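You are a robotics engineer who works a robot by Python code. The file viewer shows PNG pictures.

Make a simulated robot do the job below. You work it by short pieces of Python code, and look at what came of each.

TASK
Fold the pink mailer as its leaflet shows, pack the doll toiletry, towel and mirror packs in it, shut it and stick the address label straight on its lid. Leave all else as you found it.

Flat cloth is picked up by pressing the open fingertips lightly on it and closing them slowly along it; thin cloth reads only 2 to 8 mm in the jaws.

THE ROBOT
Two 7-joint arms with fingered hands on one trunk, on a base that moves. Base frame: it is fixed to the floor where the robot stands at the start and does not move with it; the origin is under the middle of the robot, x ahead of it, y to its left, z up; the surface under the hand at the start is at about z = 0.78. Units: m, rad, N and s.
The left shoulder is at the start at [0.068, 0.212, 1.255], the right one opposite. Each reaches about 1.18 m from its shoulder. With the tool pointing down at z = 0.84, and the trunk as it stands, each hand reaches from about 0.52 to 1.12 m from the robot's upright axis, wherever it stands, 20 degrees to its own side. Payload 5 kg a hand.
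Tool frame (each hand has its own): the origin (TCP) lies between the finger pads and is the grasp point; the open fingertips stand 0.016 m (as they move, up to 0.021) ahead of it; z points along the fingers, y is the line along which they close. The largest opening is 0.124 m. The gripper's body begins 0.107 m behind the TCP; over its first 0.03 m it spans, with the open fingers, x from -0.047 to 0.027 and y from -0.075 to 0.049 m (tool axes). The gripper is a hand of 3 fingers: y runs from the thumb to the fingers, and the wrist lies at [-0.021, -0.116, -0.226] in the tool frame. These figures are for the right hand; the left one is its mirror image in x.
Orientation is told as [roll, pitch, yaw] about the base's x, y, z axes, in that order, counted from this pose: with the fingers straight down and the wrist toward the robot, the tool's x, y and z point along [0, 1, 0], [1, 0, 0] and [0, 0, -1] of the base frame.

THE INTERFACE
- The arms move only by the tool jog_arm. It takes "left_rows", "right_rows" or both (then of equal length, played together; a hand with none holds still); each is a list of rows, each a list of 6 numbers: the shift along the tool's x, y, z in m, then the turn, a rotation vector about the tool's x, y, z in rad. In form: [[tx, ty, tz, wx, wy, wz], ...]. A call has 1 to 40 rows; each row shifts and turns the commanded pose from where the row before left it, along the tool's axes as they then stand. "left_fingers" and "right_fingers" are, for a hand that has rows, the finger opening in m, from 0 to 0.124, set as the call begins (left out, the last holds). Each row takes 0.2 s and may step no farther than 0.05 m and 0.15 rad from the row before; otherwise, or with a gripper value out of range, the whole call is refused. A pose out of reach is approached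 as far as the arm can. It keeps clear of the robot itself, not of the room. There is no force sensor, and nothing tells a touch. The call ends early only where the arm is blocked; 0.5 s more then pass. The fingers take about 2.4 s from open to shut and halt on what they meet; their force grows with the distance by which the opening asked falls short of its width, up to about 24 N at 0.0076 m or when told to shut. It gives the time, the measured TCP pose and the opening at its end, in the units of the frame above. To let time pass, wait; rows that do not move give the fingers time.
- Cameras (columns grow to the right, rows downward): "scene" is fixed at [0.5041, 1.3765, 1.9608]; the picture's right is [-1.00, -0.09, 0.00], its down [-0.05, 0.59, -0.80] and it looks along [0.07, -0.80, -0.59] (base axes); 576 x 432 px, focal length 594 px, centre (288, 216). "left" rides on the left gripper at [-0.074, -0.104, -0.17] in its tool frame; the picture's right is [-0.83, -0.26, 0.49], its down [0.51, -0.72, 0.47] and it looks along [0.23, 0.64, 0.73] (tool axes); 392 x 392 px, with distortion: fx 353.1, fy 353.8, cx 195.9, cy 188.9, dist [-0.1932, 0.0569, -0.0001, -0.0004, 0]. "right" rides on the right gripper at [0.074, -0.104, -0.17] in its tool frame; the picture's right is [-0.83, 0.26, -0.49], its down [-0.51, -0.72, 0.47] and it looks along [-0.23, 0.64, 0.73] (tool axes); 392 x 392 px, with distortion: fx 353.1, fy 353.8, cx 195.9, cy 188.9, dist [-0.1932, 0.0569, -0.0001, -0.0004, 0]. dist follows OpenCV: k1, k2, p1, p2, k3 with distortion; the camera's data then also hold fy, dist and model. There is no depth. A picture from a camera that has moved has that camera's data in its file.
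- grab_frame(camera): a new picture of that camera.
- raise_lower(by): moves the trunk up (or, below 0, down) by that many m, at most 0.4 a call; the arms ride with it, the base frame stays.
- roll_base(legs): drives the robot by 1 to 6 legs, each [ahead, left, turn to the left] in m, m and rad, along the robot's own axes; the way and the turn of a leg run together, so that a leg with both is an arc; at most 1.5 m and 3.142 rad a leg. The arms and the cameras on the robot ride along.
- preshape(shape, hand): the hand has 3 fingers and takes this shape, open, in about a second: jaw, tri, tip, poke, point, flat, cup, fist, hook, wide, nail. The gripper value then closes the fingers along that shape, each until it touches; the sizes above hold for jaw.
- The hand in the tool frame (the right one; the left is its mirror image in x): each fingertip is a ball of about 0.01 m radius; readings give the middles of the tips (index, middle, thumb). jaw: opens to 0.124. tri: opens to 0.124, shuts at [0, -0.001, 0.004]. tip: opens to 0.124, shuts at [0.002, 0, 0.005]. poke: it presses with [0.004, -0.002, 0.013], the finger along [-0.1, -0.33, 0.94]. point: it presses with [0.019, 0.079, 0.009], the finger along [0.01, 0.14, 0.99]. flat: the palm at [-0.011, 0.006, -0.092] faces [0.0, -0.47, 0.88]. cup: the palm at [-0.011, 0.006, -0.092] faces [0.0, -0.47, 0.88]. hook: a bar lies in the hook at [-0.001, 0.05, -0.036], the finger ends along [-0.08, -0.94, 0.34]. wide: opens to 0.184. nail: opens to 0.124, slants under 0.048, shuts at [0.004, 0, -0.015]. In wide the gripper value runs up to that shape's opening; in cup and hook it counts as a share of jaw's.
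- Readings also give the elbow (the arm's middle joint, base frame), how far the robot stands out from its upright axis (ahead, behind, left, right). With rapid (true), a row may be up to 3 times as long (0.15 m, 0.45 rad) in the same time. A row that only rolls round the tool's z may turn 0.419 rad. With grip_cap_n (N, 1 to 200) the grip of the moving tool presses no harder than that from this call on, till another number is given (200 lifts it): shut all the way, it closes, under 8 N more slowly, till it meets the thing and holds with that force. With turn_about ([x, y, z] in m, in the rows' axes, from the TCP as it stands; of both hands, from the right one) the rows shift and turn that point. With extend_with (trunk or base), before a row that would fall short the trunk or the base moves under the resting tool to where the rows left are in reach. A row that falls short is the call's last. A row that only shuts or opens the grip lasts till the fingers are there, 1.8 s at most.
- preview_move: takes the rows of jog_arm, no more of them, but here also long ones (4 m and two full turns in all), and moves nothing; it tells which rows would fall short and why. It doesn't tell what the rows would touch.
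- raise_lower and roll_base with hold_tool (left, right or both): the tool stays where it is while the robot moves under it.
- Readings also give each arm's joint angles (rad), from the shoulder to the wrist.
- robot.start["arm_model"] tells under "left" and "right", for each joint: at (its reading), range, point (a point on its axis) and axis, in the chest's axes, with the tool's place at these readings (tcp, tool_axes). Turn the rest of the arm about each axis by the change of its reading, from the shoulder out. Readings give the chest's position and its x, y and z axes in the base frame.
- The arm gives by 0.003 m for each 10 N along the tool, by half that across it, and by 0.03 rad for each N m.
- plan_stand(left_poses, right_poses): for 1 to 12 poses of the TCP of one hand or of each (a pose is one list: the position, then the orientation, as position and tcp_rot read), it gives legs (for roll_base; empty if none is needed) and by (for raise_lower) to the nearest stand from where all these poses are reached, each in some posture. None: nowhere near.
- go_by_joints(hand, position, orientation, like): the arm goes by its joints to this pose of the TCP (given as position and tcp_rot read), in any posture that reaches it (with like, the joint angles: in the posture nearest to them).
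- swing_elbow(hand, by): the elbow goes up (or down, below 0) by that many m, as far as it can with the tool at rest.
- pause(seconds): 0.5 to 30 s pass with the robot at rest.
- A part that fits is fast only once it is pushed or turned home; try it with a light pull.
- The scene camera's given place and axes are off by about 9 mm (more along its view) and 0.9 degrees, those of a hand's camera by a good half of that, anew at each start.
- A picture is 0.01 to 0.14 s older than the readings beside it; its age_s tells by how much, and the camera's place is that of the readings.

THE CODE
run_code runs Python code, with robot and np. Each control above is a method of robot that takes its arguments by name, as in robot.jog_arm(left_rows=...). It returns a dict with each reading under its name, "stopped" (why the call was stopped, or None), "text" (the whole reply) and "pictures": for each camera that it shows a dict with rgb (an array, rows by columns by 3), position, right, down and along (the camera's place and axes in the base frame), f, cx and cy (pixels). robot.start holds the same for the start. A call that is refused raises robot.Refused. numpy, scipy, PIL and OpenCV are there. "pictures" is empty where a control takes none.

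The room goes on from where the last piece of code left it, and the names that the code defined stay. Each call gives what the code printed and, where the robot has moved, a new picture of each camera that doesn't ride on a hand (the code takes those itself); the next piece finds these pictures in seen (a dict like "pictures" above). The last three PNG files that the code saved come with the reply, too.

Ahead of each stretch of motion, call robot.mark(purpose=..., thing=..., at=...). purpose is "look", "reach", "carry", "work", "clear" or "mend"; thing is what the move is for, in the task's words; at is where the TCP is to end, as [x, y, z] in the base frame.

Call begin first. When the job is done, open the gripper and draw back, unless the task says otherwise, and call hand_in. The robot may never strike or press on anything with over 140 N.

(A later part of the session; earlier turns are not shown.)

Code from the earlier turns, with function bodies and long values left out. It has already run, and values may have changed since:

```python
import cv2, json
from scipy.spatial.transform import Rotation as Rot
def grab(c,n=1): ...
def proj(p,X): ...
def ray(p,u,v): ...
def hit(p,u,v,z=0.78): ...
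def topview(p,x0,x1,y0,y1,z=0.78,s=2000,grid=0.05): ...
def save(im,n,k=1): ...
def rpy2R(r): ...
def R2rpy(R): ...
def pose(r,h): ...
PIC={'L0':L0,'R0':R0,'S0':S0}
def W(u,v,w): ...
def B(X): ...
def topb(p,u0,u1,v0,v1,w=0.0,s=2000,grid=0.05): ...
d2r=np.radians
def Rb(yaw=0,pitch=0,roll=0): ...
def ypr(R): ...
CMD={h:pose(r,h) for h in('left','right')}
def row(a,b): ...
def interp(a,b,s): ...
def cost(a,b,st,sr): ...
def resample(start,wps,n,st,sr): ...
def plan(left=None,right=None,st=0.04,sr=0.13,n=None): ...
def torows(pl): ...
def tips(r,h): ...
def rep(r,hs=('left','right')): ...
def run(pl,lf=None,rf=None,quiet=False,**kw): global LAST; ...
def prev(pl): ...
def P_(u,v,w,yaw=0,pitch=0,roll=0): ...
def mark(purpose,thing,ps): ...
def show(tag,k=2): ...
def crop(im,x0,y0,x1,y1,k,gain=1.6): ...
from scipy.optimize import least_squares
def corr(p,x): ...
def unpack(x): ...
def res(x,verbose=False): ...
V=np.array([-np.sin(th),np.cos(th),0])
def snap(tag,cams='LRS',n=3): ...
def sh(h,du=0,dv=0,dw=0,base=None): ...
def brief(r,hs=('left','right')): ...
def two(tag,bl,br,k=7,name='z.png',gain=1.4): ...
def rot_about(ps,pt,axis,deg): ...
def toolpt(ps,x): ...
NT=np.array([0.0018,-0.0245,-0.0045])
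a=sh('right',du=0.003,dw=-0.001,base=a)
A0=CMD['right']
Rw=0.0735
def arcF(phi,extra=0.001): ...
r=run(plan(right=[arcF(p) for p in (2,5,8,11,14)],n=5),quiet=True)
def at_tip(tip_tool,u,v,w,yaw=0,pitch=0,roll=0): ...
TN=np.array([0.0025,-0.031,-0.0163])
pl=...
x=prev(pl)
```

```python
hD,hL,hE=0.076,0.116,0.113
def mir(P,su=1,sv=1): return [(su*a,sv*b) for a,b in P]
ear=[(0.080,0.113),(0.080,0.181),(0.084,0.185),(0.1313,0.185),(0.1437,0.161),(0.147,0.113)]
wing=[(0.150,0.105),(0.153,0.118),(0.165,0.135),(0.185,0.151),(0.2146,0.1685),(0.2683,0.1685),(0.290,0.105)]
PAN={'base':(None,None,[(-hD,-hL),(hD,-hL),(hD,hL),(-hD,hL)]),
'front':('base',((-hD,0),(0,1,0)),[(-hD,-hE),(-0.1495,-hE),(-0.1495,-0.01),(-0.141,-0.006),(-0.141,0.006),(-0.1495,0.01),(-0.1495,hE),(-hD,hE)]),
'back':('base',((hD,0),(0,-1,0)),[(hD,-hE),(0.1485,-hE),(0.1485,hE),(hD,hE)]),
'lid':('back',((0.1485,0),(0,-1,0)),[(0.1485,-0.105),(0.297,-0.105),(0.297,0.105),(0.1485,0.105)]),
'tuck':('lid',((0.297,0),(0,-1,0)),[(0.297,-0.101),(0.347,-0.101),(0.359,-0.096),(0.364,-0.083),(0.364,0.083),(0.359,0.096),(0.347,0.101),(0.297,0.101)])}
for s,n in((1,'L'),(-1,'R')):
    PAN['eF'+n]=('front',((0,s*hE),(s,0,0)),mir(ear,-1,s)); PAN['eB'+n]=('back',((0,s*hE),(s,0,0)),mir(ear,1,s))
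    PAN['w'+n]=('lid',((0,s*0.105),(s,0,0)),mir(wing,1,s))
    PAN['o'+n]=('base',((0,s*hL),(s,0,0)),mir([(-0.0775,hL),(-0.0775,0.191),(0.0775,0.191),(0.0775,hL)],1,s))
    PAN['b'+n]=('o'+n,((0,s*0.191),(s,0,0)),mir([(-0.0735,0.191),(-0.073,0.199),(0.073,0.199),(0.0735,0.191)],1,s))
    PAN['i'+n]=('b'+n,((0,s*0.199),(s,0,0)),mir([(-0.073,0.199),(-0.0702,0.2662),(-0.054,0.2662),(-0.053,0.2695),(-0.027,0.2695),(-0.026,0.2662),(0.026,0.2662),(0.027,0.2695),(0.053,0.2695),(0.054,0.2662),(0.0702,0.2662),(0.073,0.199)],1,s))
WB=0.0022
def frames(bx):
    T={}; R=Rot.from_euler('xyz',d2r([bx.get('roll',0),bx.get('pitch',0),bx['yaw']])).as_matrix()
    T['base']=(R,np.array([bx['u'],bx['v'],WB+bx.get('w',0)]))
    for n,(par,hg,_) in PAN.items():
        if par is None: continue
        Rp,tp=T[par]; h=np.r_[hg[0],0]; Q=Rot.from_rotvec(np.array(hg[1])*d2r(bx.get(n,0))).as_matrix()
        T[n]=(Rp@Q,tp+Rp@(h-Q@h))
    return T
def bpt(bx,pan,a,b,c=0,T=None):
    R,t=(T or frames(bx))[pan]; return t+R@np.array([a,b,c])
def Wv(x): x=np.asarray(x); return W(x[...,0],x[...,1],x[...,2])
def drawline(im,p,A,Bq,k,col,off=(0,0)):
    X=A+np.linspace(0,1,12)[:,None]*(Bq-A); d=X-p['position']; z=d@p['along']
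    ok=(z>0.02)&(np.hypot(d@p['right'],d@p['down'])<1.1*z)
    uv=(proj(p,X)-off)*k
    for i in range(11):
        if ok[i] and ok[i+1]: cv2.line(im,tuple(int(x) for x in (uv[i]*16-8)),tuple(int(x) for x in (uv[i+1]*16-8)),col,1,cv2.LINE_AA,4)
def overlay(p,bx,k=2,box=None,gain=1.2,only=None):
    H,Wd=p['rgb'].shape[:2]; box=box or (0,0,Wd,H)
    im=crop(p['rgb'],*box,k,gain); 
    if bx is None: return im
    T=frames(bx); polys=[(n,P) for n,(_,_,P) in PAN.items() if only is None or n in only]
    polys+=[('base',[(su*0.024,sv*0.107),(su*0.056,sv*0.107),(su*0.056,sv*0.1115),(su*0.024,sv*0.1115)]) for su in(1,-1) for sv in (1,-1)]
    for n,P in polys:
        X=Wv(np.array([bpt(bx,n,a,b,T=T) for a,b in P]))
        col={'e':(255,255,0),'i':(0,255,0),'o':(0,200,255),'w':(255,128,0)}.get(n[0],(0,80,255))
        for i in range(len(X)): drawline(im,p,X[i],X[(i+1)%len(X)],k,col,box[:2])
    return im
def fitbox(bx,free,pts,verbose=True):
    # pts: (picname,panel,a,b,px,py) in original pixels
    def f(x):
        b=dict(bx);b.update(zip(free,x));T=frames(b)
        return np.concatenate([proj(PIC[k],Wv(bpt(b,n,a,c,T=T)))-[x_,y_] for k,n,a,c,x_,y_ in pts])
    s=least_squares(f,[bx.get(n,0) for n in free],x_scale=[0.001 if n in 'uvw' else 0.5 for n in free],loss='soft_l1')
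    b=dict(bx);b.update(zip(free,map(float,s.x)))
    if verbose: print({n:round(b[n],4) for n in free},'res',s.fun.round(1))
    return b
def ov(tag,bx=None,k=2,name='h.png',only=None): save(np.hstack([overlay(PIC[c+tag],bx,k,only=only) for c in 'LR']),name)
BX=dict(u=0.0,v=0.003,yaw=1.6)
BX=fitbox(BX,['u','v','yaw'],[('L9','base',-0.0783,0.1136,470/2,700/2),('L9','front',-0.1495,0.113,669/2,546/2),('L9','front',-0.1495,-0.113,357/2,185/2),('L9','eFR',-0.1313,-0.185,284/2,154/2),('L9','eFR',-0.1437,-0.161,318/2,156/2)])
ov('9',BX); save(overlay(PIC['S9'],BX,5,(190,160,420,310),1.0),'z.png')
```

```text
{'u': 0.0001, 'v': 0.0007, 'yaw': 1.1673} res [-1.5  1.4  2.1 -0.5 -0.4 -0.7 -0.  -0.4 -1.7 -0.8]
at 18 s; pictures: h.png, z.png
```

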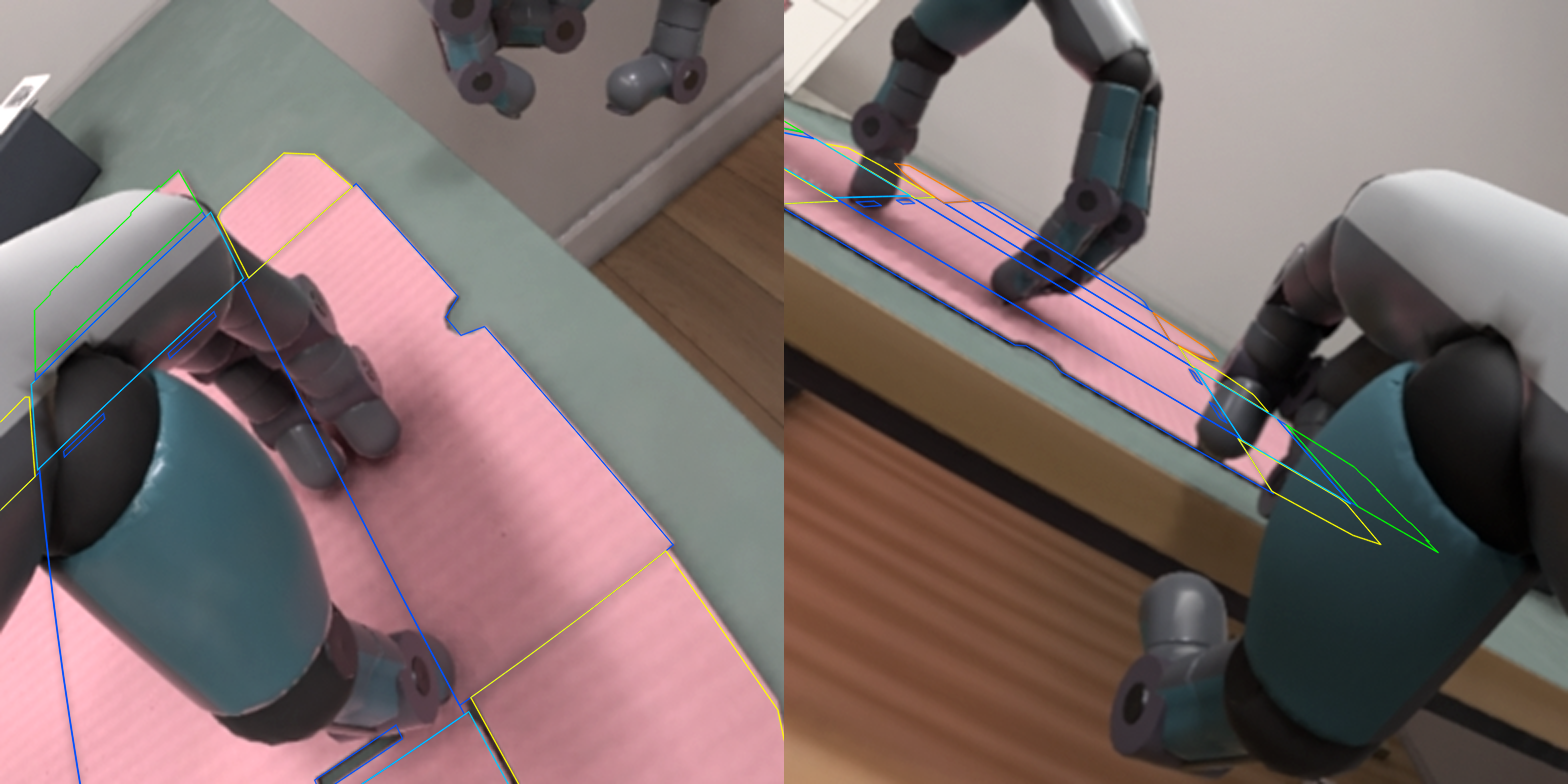

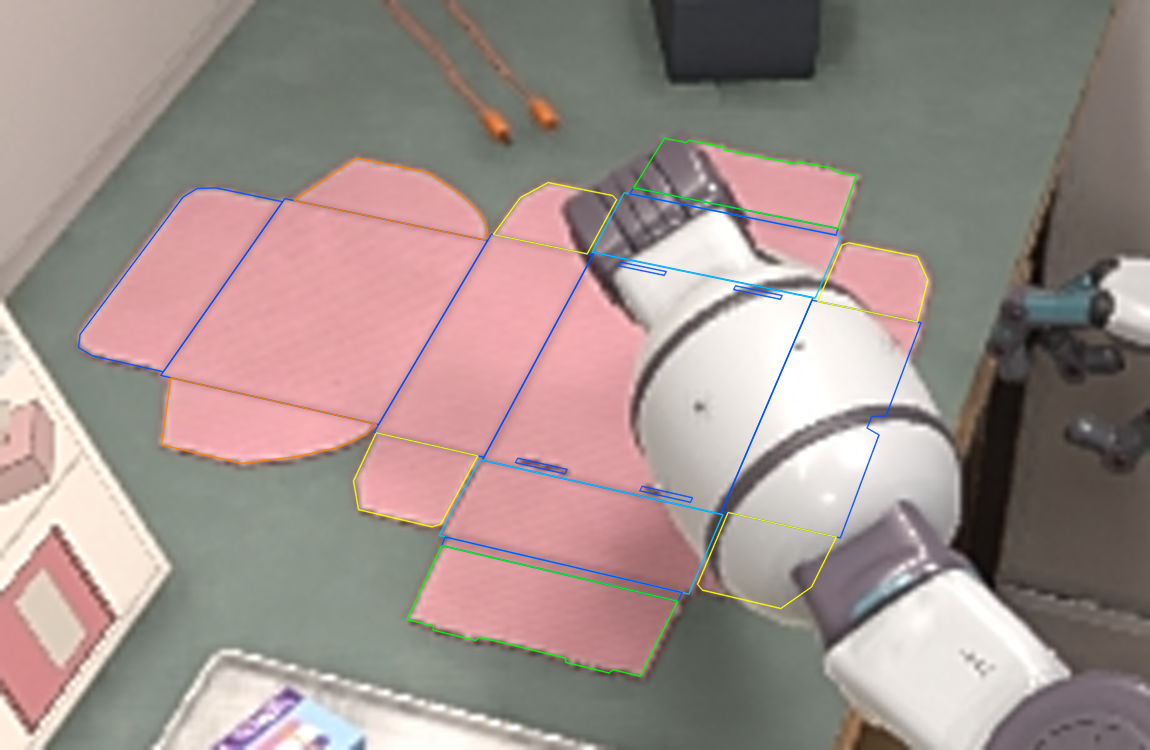

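```python
mark('mend','pink mailer',P_(0.01,0.085,-0.01))
run(plan(left=[P_(-0.075,0.064,0.026,-99),P_(0.01,0.085,0.03,-92)],st=0.03),quiet=True)
r=robot.preshape(shape='wide',hand='left'); LAST=r; brief(r,('left',))
zt=max(t[2] for t in r['left_fingertips']); print(zt)
r=run(plan(left=[P_(0.01,0.085,0.0026+zt+0.0105-0.001,-92)],st=0.015),quiet=True); brief(r,('left',))
snap('10'); ov('10',BX)
```

```text
l cmd [0.01  0.085 0.03 ] err [-0.  -3.3  1.2] rot [ 0.1 -0.1  0.1] o 0.1755 ft [[-7.7, 100.4, -17.8], [16.0, 96.2, -13.9], [1.4, -102.3, -18.0]] w [48.8 44.9 49.4]
-0.0139
l cmd [ 0.01    0.085  -0.0018] err [ 0.6 -1.4 -0.9] rot [ 0.1 -0.1  0.1] o 0.1839 ft [[-7.8, 100.6, -18.7], [15.9, 102.0, -17.6], [-0.4, -103.0, -20.0]] w [15.8 14.7 17.5]
at 21 s; pictures: scene, h.png
```

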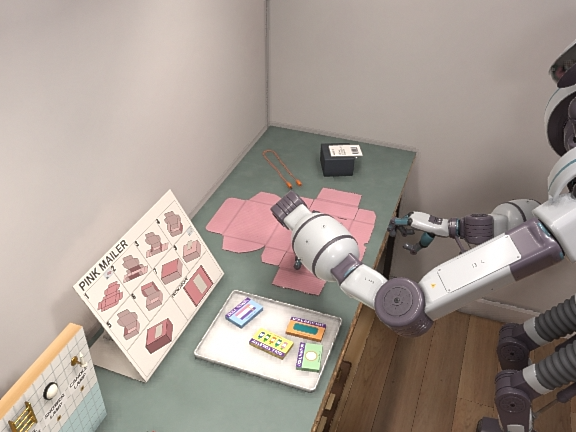

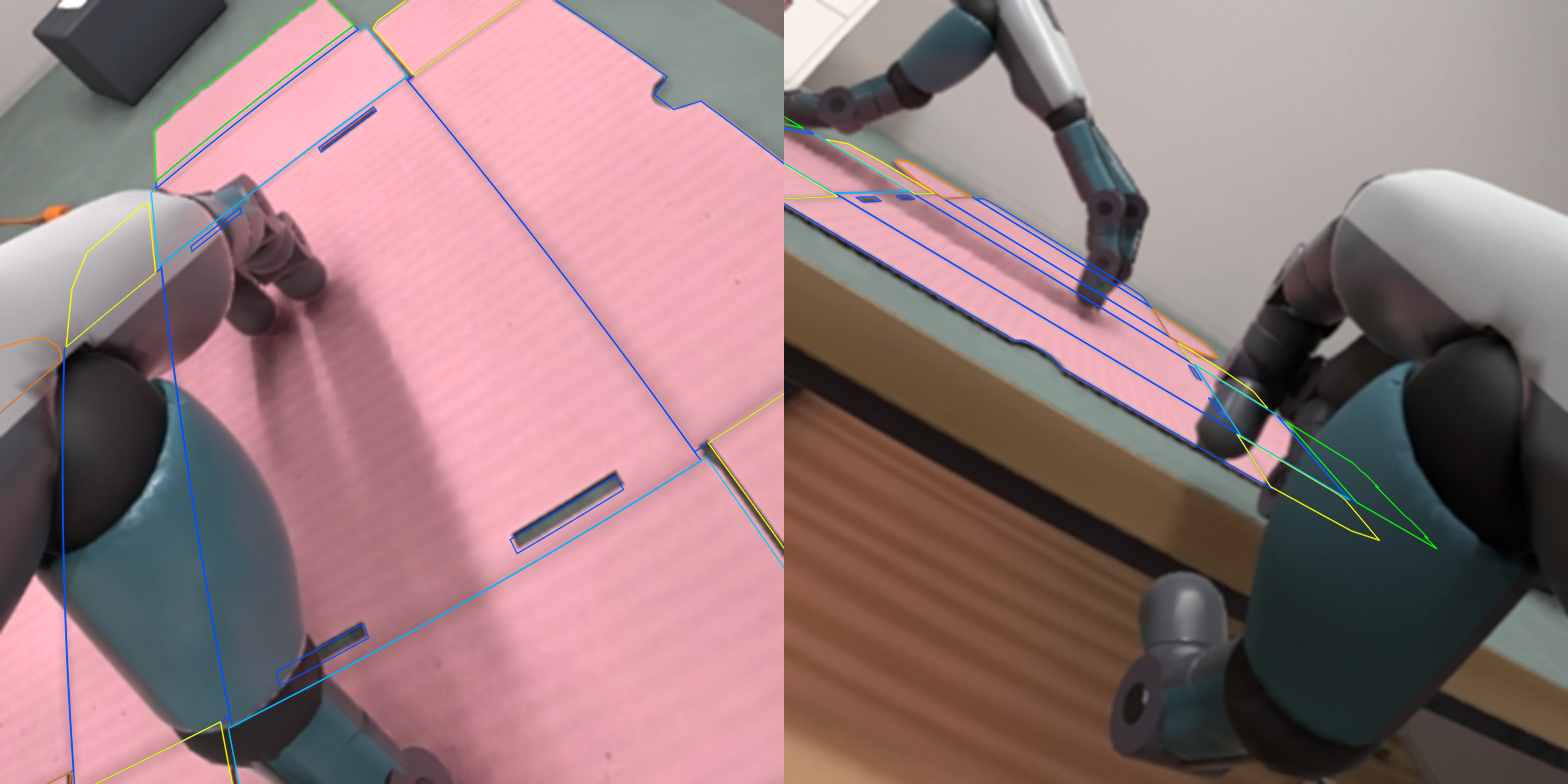

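```python
run(plan(left=[P_(0.0,0.135,0.03,-90)],st=0.03),quiet=True)
r=robot.preshape(shape='flat',hand='left'); LAST=r; brief(r,('left',))
snap('11'); ov('11',None)
save(overlay(PIC['S11'],None,6,(220,150,400,310),1.0),'z.png')
```

```text
l cmd [-0.     0.135  0.03 ] err [ 1.4 -0.5 -0.7] rot [ 0.2 -0.  -0.1] o 0.0002 ft [[-16.1, 118.7, -30.5], [14.9, 129.4, -21.7], [-66.0, 62.3, -57.4]] w [59.3 50.5 86.5]
at 23 s; pictures: scene, h.png, z.png
```

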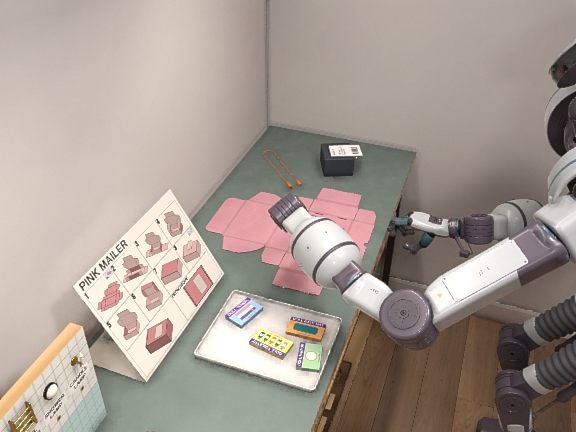

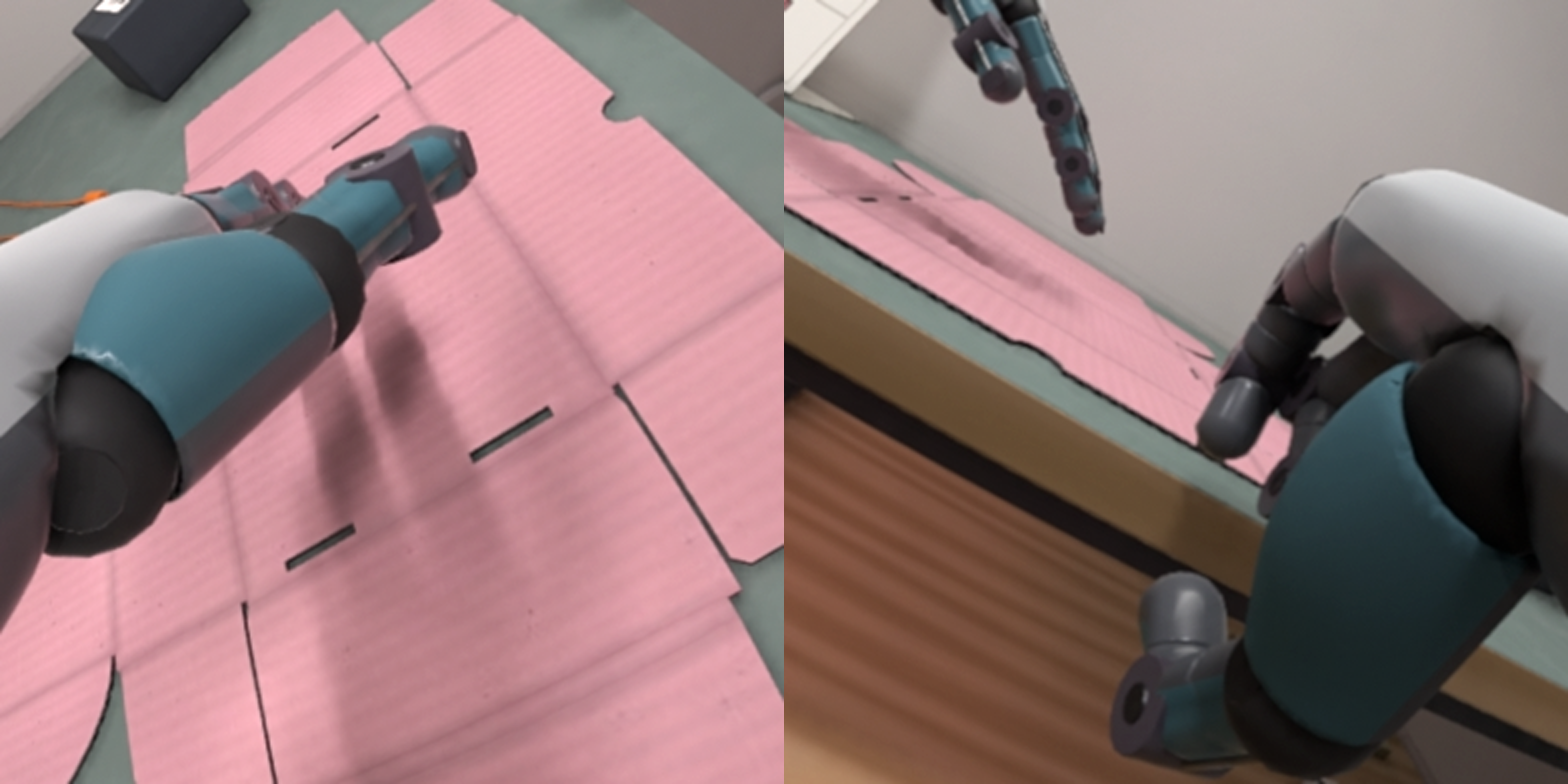

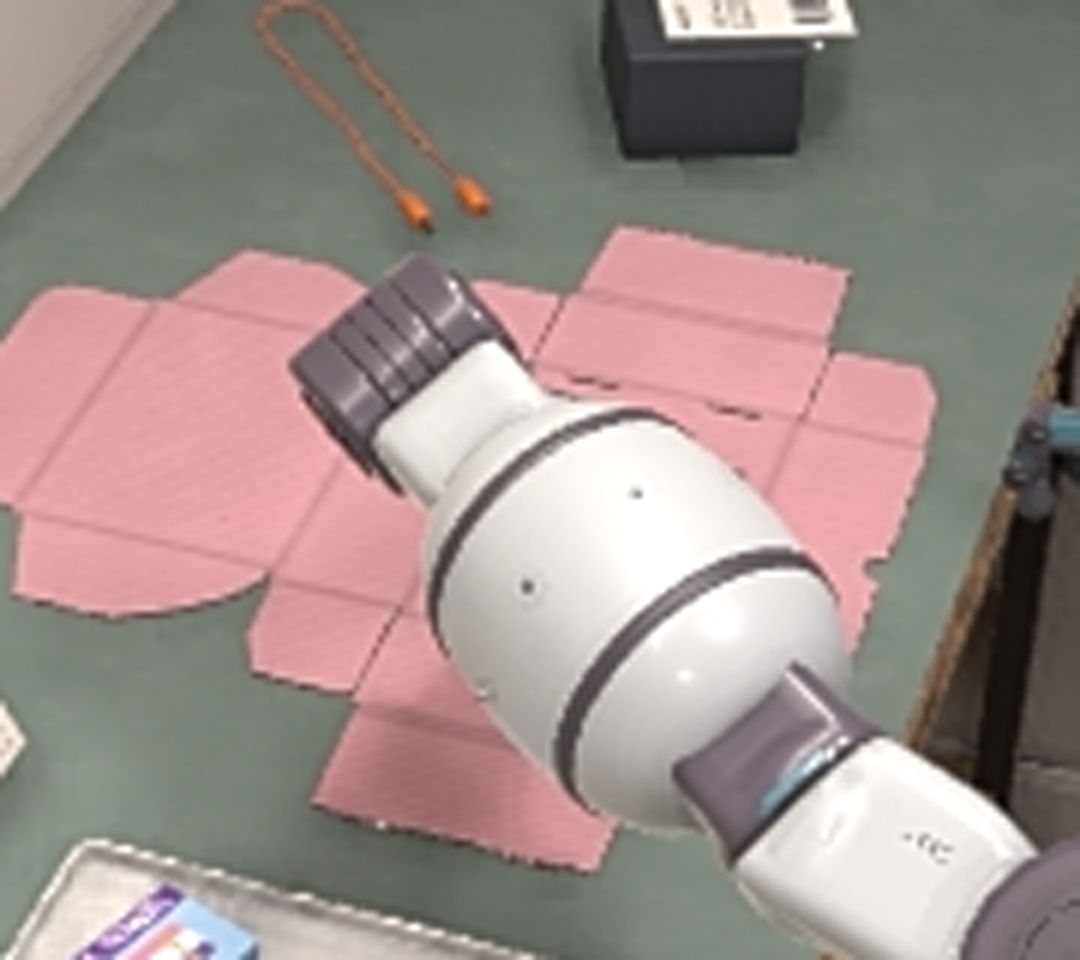

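```python
FM=np.array([0.015,0.130,-0.023])
a=at_tip(FM,0.025,0.0,0.017,-112,-8,0)
r=run(plan(left=[a],st=0.02,sr=0.1),quiet=True); brief(r,('left',)); print(tips(r,'left'))
r=run(plan(left=[sh('left',dw=-0.010)],n=2),quiet=True); brief(r,('left',)); print(tips(r,'left'))
snap('12'); ov('12',BX)
```

```text
l cmd [ 0.0581  0.122  -0.0239] err [-0.4 -0.5  0.5] rot [-0.   0.1  0.2] o 0.0002 ft [[-16.1, 118.7, -30.5], [15.2, 131.0, -23.8], [-50.9, 69.6, -58.4]] w [23.5 18.5 44.3]
[[ 0.0007  0.0224  0.0235]
 [ 0.0249 -0.0015  0.0185]
 [-0.012   0.0841  0.0443]]
l cmd [ 0.0581  0.122  -0.0339] err [0.5 1.3 1.5] rot [-0.4  0.2  0.2] o 0.0002 ft [[-16.1, 118.7, -30.5], [15.2, 132.0, -24.8], [-50.9, 69.6, -58.4]] w [15.2 11.5 35.6]
[[ 0.0017  0.0244  0.0152]
 [ 0.0256 -0.0002  0.0115]
 [-0.011   0.0863  0.0356]]
at 26 s; pictures: scene, h.png
```

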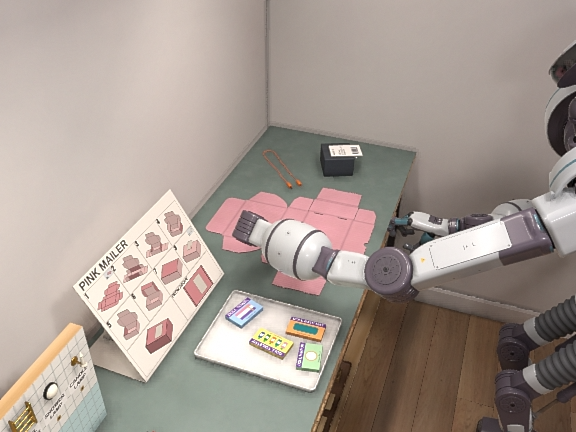

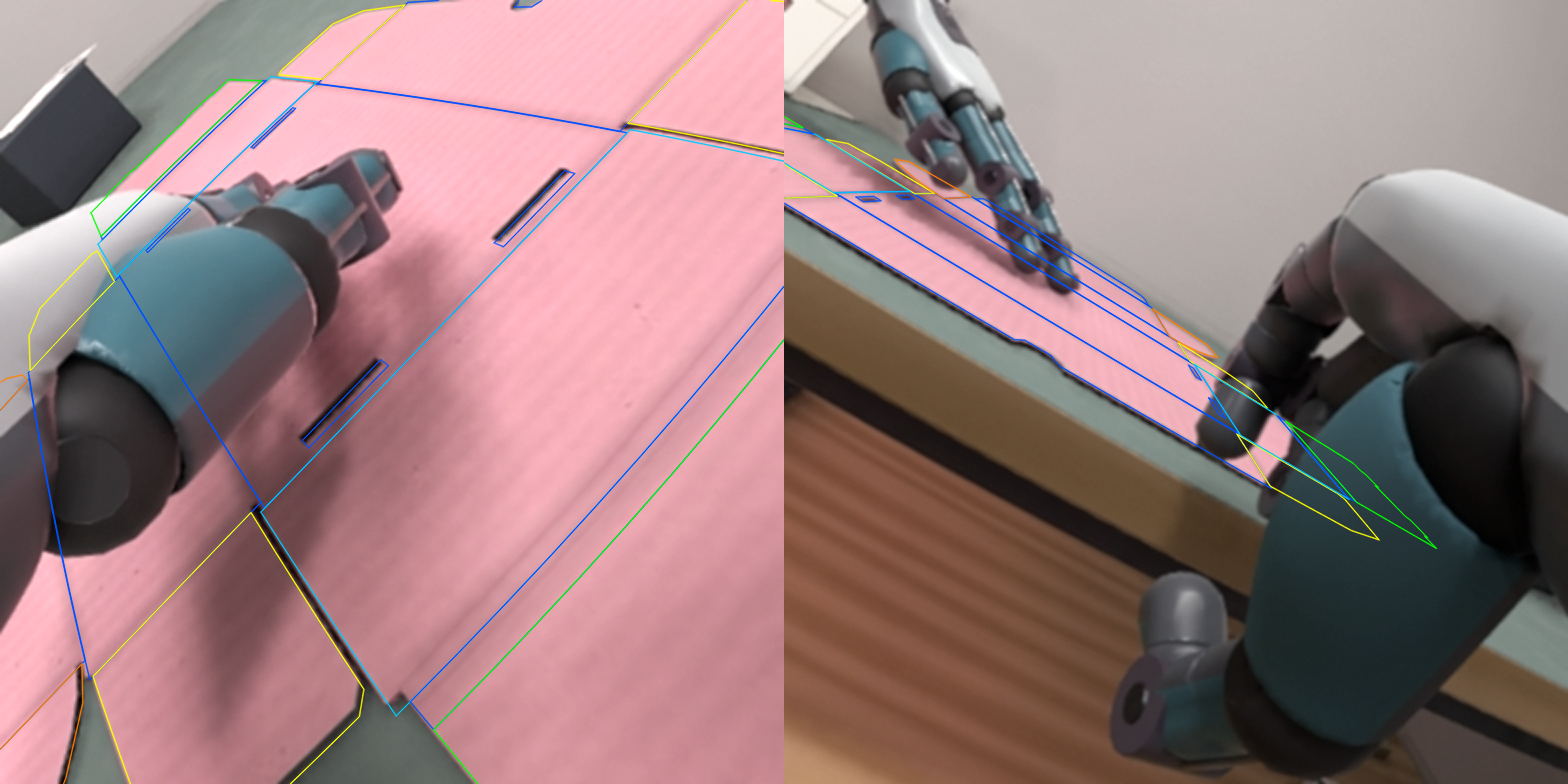

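```python
mark('carry','pink mailer',sh('left',du=-0.088))
a=sh('left',dw=-0.004)
r=run({'left':[a]+[sh('left',du=-0.008*i,base=a) for i in range(1,6)]},quiet=True); brief(r,('left',))
snap('13'); b=dict(BX,u=-0.04); ov('13',b); save(overlay(PIC['S13'],b,5,(190,160,420,310),1.0),'z.png')
```

```text
l cmd [ 0.0181  0.122  -0.0379] err [ 0.9 -1.9  4.2] rot [-0.7  0.3  0.8] o 0.0002 ft [[-16.1, 118.7, -30.5], [15.7, 131.2, -25.2], [-50.9, 69.6, -58.4]] w [14.4 11.1 34.6]
at 27 s; pictures: scene, h.png, z.png
```

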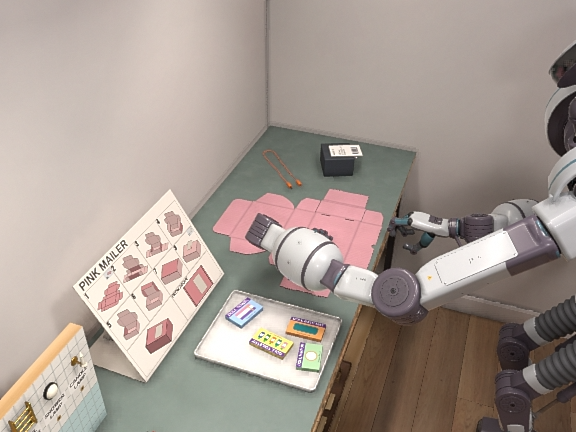

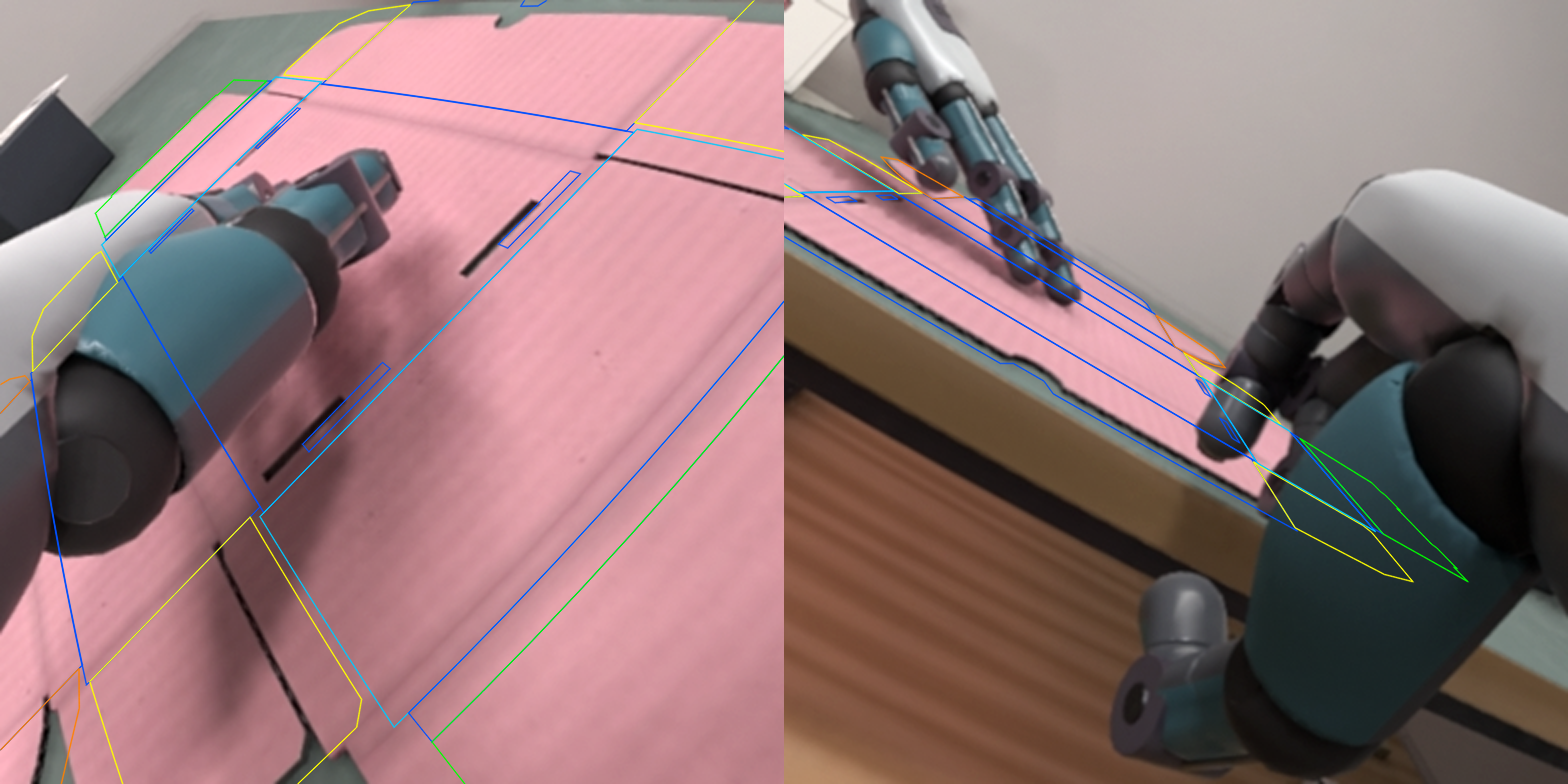

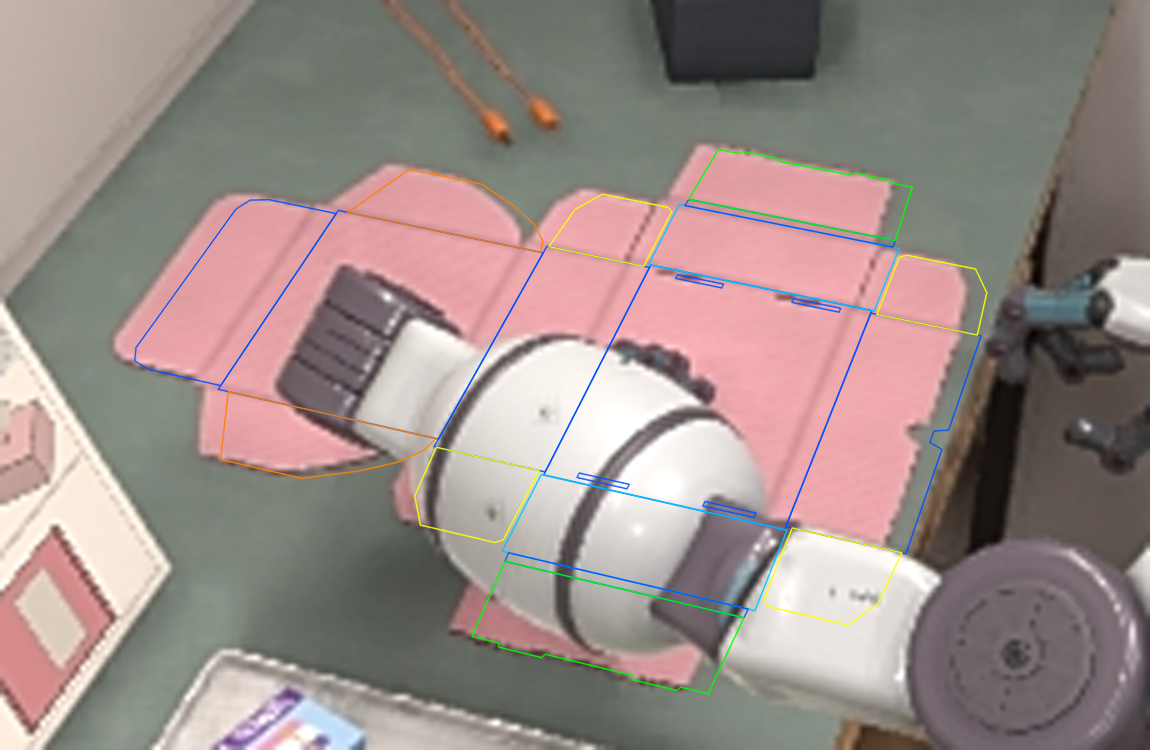

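```python
from scipy.ndimage import map_coordinates, gaussian_filter
def edgefit(bx,free,pics,pans,rng=(8,4,2.5),verbose=True):
    b=dict(bx)
    for R_ in rng:
        T=frames(b); M=[]
        for k in pics:
            p=PIC[k]; im=p['rgb'].astype(float); s=im.sum(2)+30
            pk=gaussian_filter((im[...,0]-im[...,1])/s,0.5); br=gaussian_filter(s,0.5)
            rr=R_*(1 if k[0]=='S' else 2)
            for n in pans:
                P=np.array(PAN[n][2]); cen=P.mean(0)
                for i in range(len(P)):
                    A,Bq=P[i],P[(i+1)%len(P)]; L=np.linalg.norm(Bq-A)
                    if L<0.012: continue
                    for t in np.linspace(0.15,0.85,int(L/0.008)+1):
                        q=A+t*(Bq-A); X=Wv(bpt(b,n,*q,T=T)); d=X-p['position']
                        if d@p['along']<0.03 or np.hypot(d@p['right'],d@p['down'])>0.9*(d@p['along']): continue
                        uv=proj(p,X); tv=proj(p,Wv(bpt(b,n,*(q+0.001*(Bq-A)/L),T=T)))-uv; nv=np.array([tv[1],-tv[0]])/np.linalg.norm(tv)
                        e=(Bq-A)/L; n2=np.array([e[1],-e[0]]); n2*=np.sign(n2@(q-cen))
                        nv*=np.sign(nv@(proj(p,Wv(bpt(b,n,*(q+0.001*n2),T=T)))-uv))
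                        ss=np.arange(-rr-2,rr+2.01,0.25); pts=uv+ss[:,None]*nv-0.5
                        if pts.min()<1 or pts[:,0].max()>im.shape[1]-2 or pts[:,1].max()>im.shape[0]-2: continue
                        f=map_coordinates(pk,pts[:,::-1].T,order=1)
                        if f[0]<0.06 or f[-1]>-0.003: continue
                        mid=(f[0]+f[-1])/2; j=np.where((f[:-1]>mid)&(f[1:]<=mid))[0]
                        if len(j)!=1: continue
                        M.append((k,n,q,uv+nv*(ss[j[0]]+0.125),nv))
        if len(M)<6: print('few edges',len(M)); return b
        def f(x):
            c=dict(b);c.update(zip(free,x));T=frames(c)
            return np.array([(proj(PIC[k],Wv(bpt(c,n,*q,T=T)))-uv)@nv*(2 if k[0]=='S' else 1) for k,n,q,uv,nv in M])
        s=least_squares(f,[b.get(n,0) for n in free],x_scale=[0.001 if n in('u','v','w') else 0.5 for n in free],loss='cauchy')
        b.update(zip(free,map(float,s.x)))
    if verbose: print({n:round(b[n],4) for n in free},'n',len(M),'med res',np.median(abs(s.fun)).round(2))
    return b
BX=edgefit(dict(BX,u=-0.026),['u','v','yaw'],['S13'],list(PAN))
r=run(plan(left=[sh('left',du=-(0.088+BX['u']))],st=0.008),quiet=True); brief(r,('left',))
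snap('14'); BX=edgefit(dict(BX,u=-0.08),['u','v','yaw'],['S14'],list(PAN),rng=(10,6,4,2.5)); ov('14',BX); save(overlay(PIC['S14'],BX,5,(190,160,420,310),1.0),'z.png')
```

```text
{'u': -0.0241, 'v': -0.0015, 'yaw': 1.087} n 215 med res 1.3
l cmd [-0.0458  0.122  -0.0379] err [ 0.3 -1.8  4.8] rot [-0.8  0.3  0.8] o 0.0002 ft [[-16.1, 118.7, -30.5], [14.6, 131.4, -23.7], [-50.9, 69.6, -58.4]] w [15.2 10.5 35.2]
{'u': -0.0627, 'v': -0.0017, 'yaw': 1.319} n 174 med res 0.73
at 29 s; pictures: scene, h.png, z.png
```

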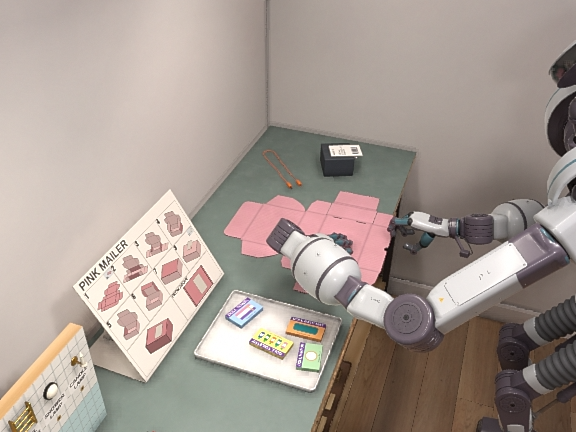

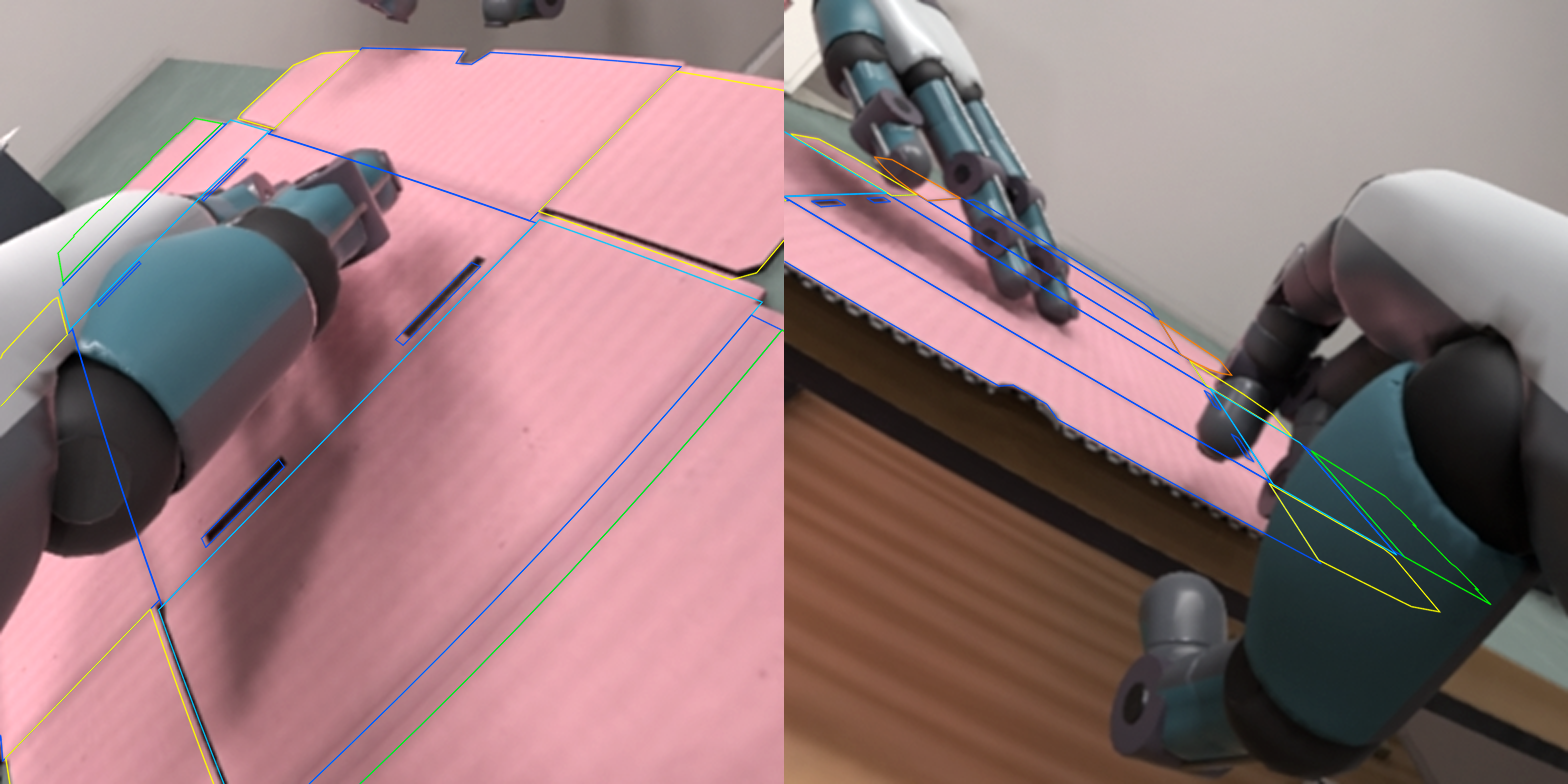

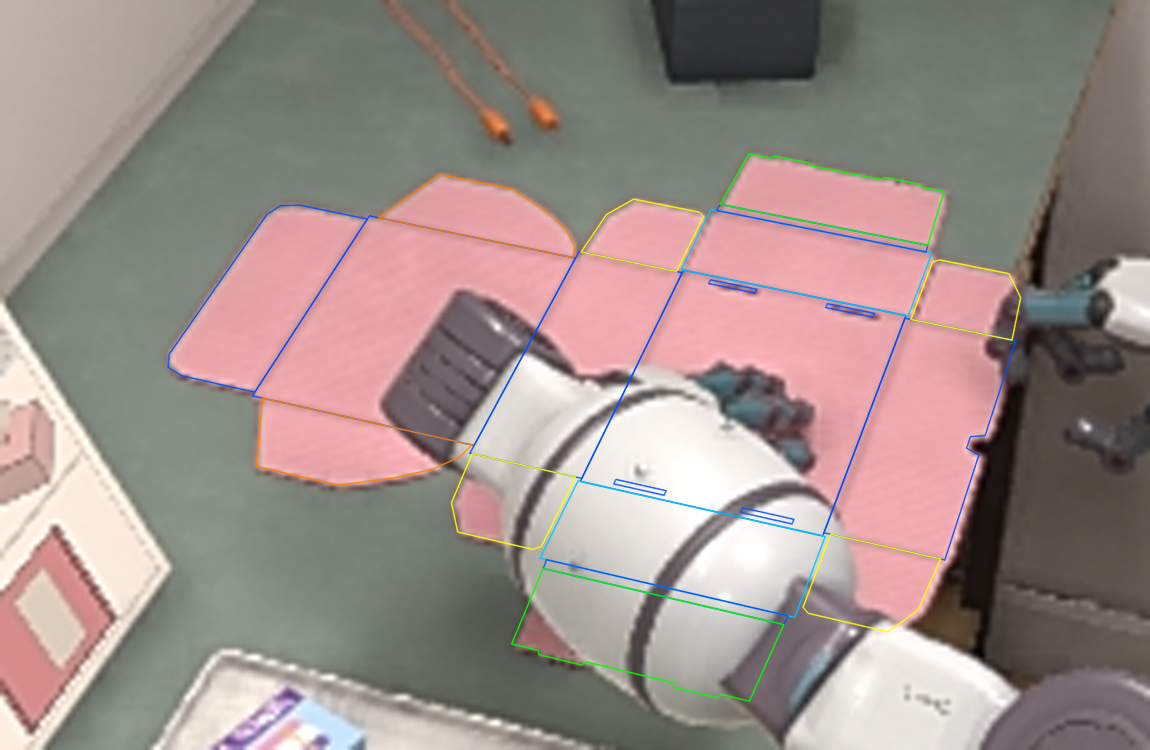

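```python
run(plan(left=[sh('left',du=-0.026)],st=0.009),quiet=True)
mark('reach','pink mailer base',at_tip(FM,-0.055,0.0,0.004,-112,-8,0))
a=at_tip(FM,-0.055,0.01,0.003,-112,-8,0)
r=run({'left':[sh('left',dw=0.012),sh('left',du=0.015,dw=0.018),sh('left',du=-0.008,dw=0.018,base=a),sh('left',dw=0.009,base=a),a]},quiet=True); brief(r,('left',)); print(tips(r,'left'))
snap('15'); BX=edgefit(dict(BX,u=-0.079),['u','v','yaw'],['S15'],list(PAN),rng=(8,4,2.5)); BX=edgefit(BX,['u','v','yaw'],['S15','L15'],list(PAN),rng=(3,2.5)); ov('15',BX)
```

```text
l cmd [-0.0219  0.132  -0.0379] err [ 0.7 -1.4  1.7] rot [-0.5  0.2  0.3] o 0.0002 ft [[-16.1, 118.7, -30.5], [15.1, 132.7, -27.6], [-50.9, 69.6, -58.4]] w [11.6 10.8 31.9]
[[-0.0778  0.0317  0.0116]
 [-0.0541  0.0069  0.0108]
 [-0.0907  0.0936  0.0319]]
{'u': -0.0778, 'v': -0.0018, 'yaw': 1.0058} n 152 med res 0.29
{'u': -0.0786, 'v': -0.0021, 'yaw': 1.1666} n 198 med res 0.68
at 32 s; pictures: scene, h.png
```

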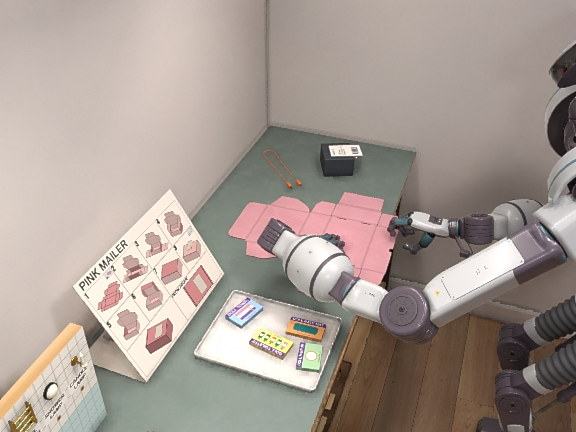

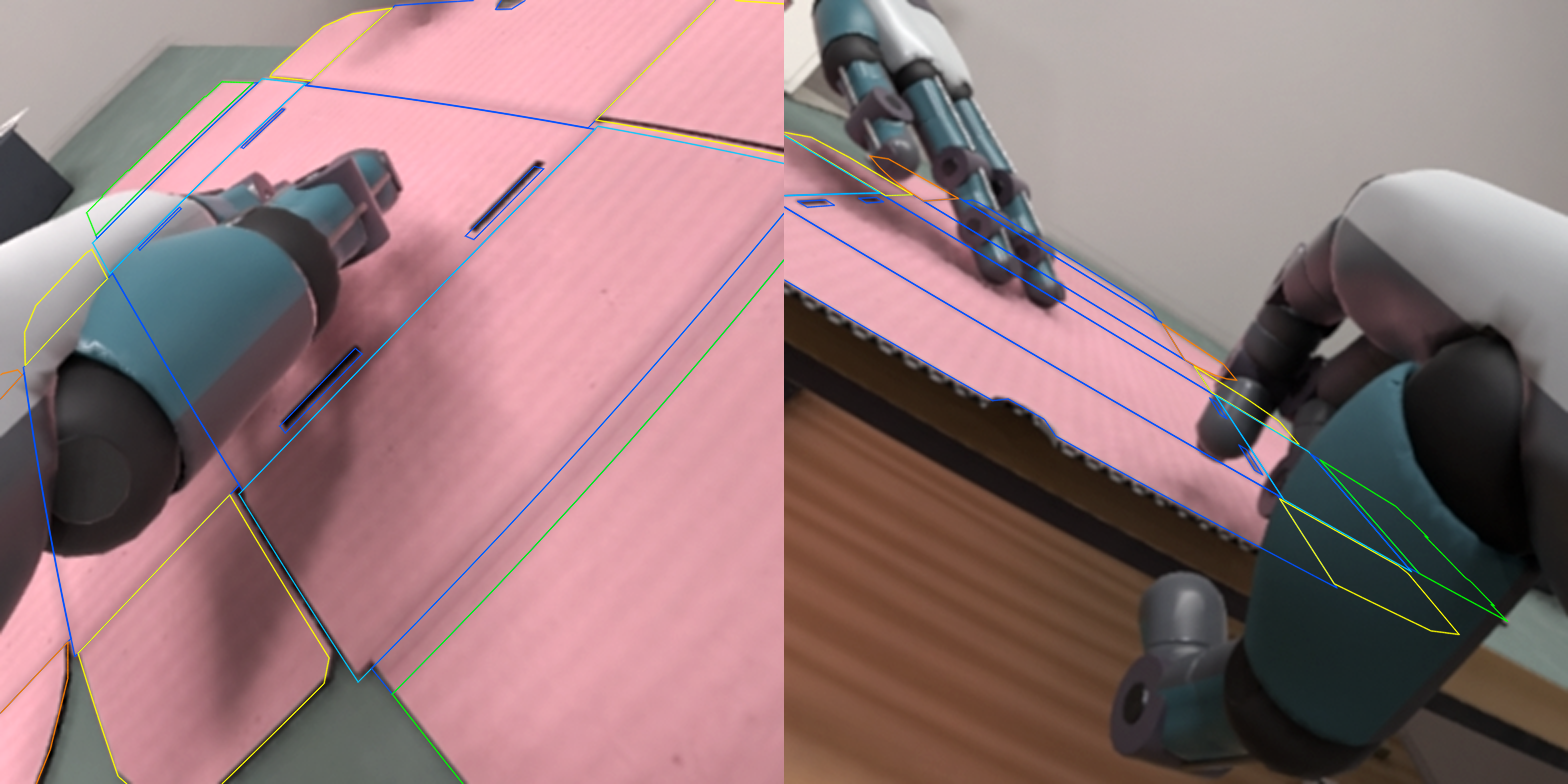

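```python
def thumbF(phi,r_,pitch,v=-0.06,off=0.0125):
    X=bpt(dict(BX,front=phi),'front',-hD-r_,v,-off); return at_tip(TN,*X,1,pitch,0)
path=[at_tip(TN,-0.245,-0.06,-0.017,0,-40),thumbF(-3,0.063,-40)]+[thumbF(p,np.interp(p,[10,40],[0.063,0.058]),np.interp(p,[0,30,110],[-40,-36,-10])) for p in range(5,111,7)]
print(len(path)); 
pl={'right':path[:8],'left':[sh('left',dw=-0.002)]*8}
mark('work','pink mailer front wall',path[-1])
r=run(pl,quiet=True); brief(r); snap('16')
ov('16',dict(BX,front=40),name='h2.png')
```

```text
18
l cmd [-0.0219  0.132  -0.0399] err [ 0.8 -2.2  7.7] rot [-2.2  0.7  0.4] o 0.119 ft [[-15.8, 119.9, -31.6], [16.5, 132.6, -26.7], [-50.9, 69.6, -58.4]] w [20.3 17.9 37.6]
r cmd [-0.1709 -0.0666  0.033 ] err [-1.  -0.3  0.5] rot [ 0.2 -0.4  0.2] o 0.0415 ft [[2.8, 29.7, -14.9], [-12.9, -4.1, -57.1], [1.6, -32.3, -16.7]] w [62.2 79.  29.8]
at 34 s; pictures: scene, h2.png
```

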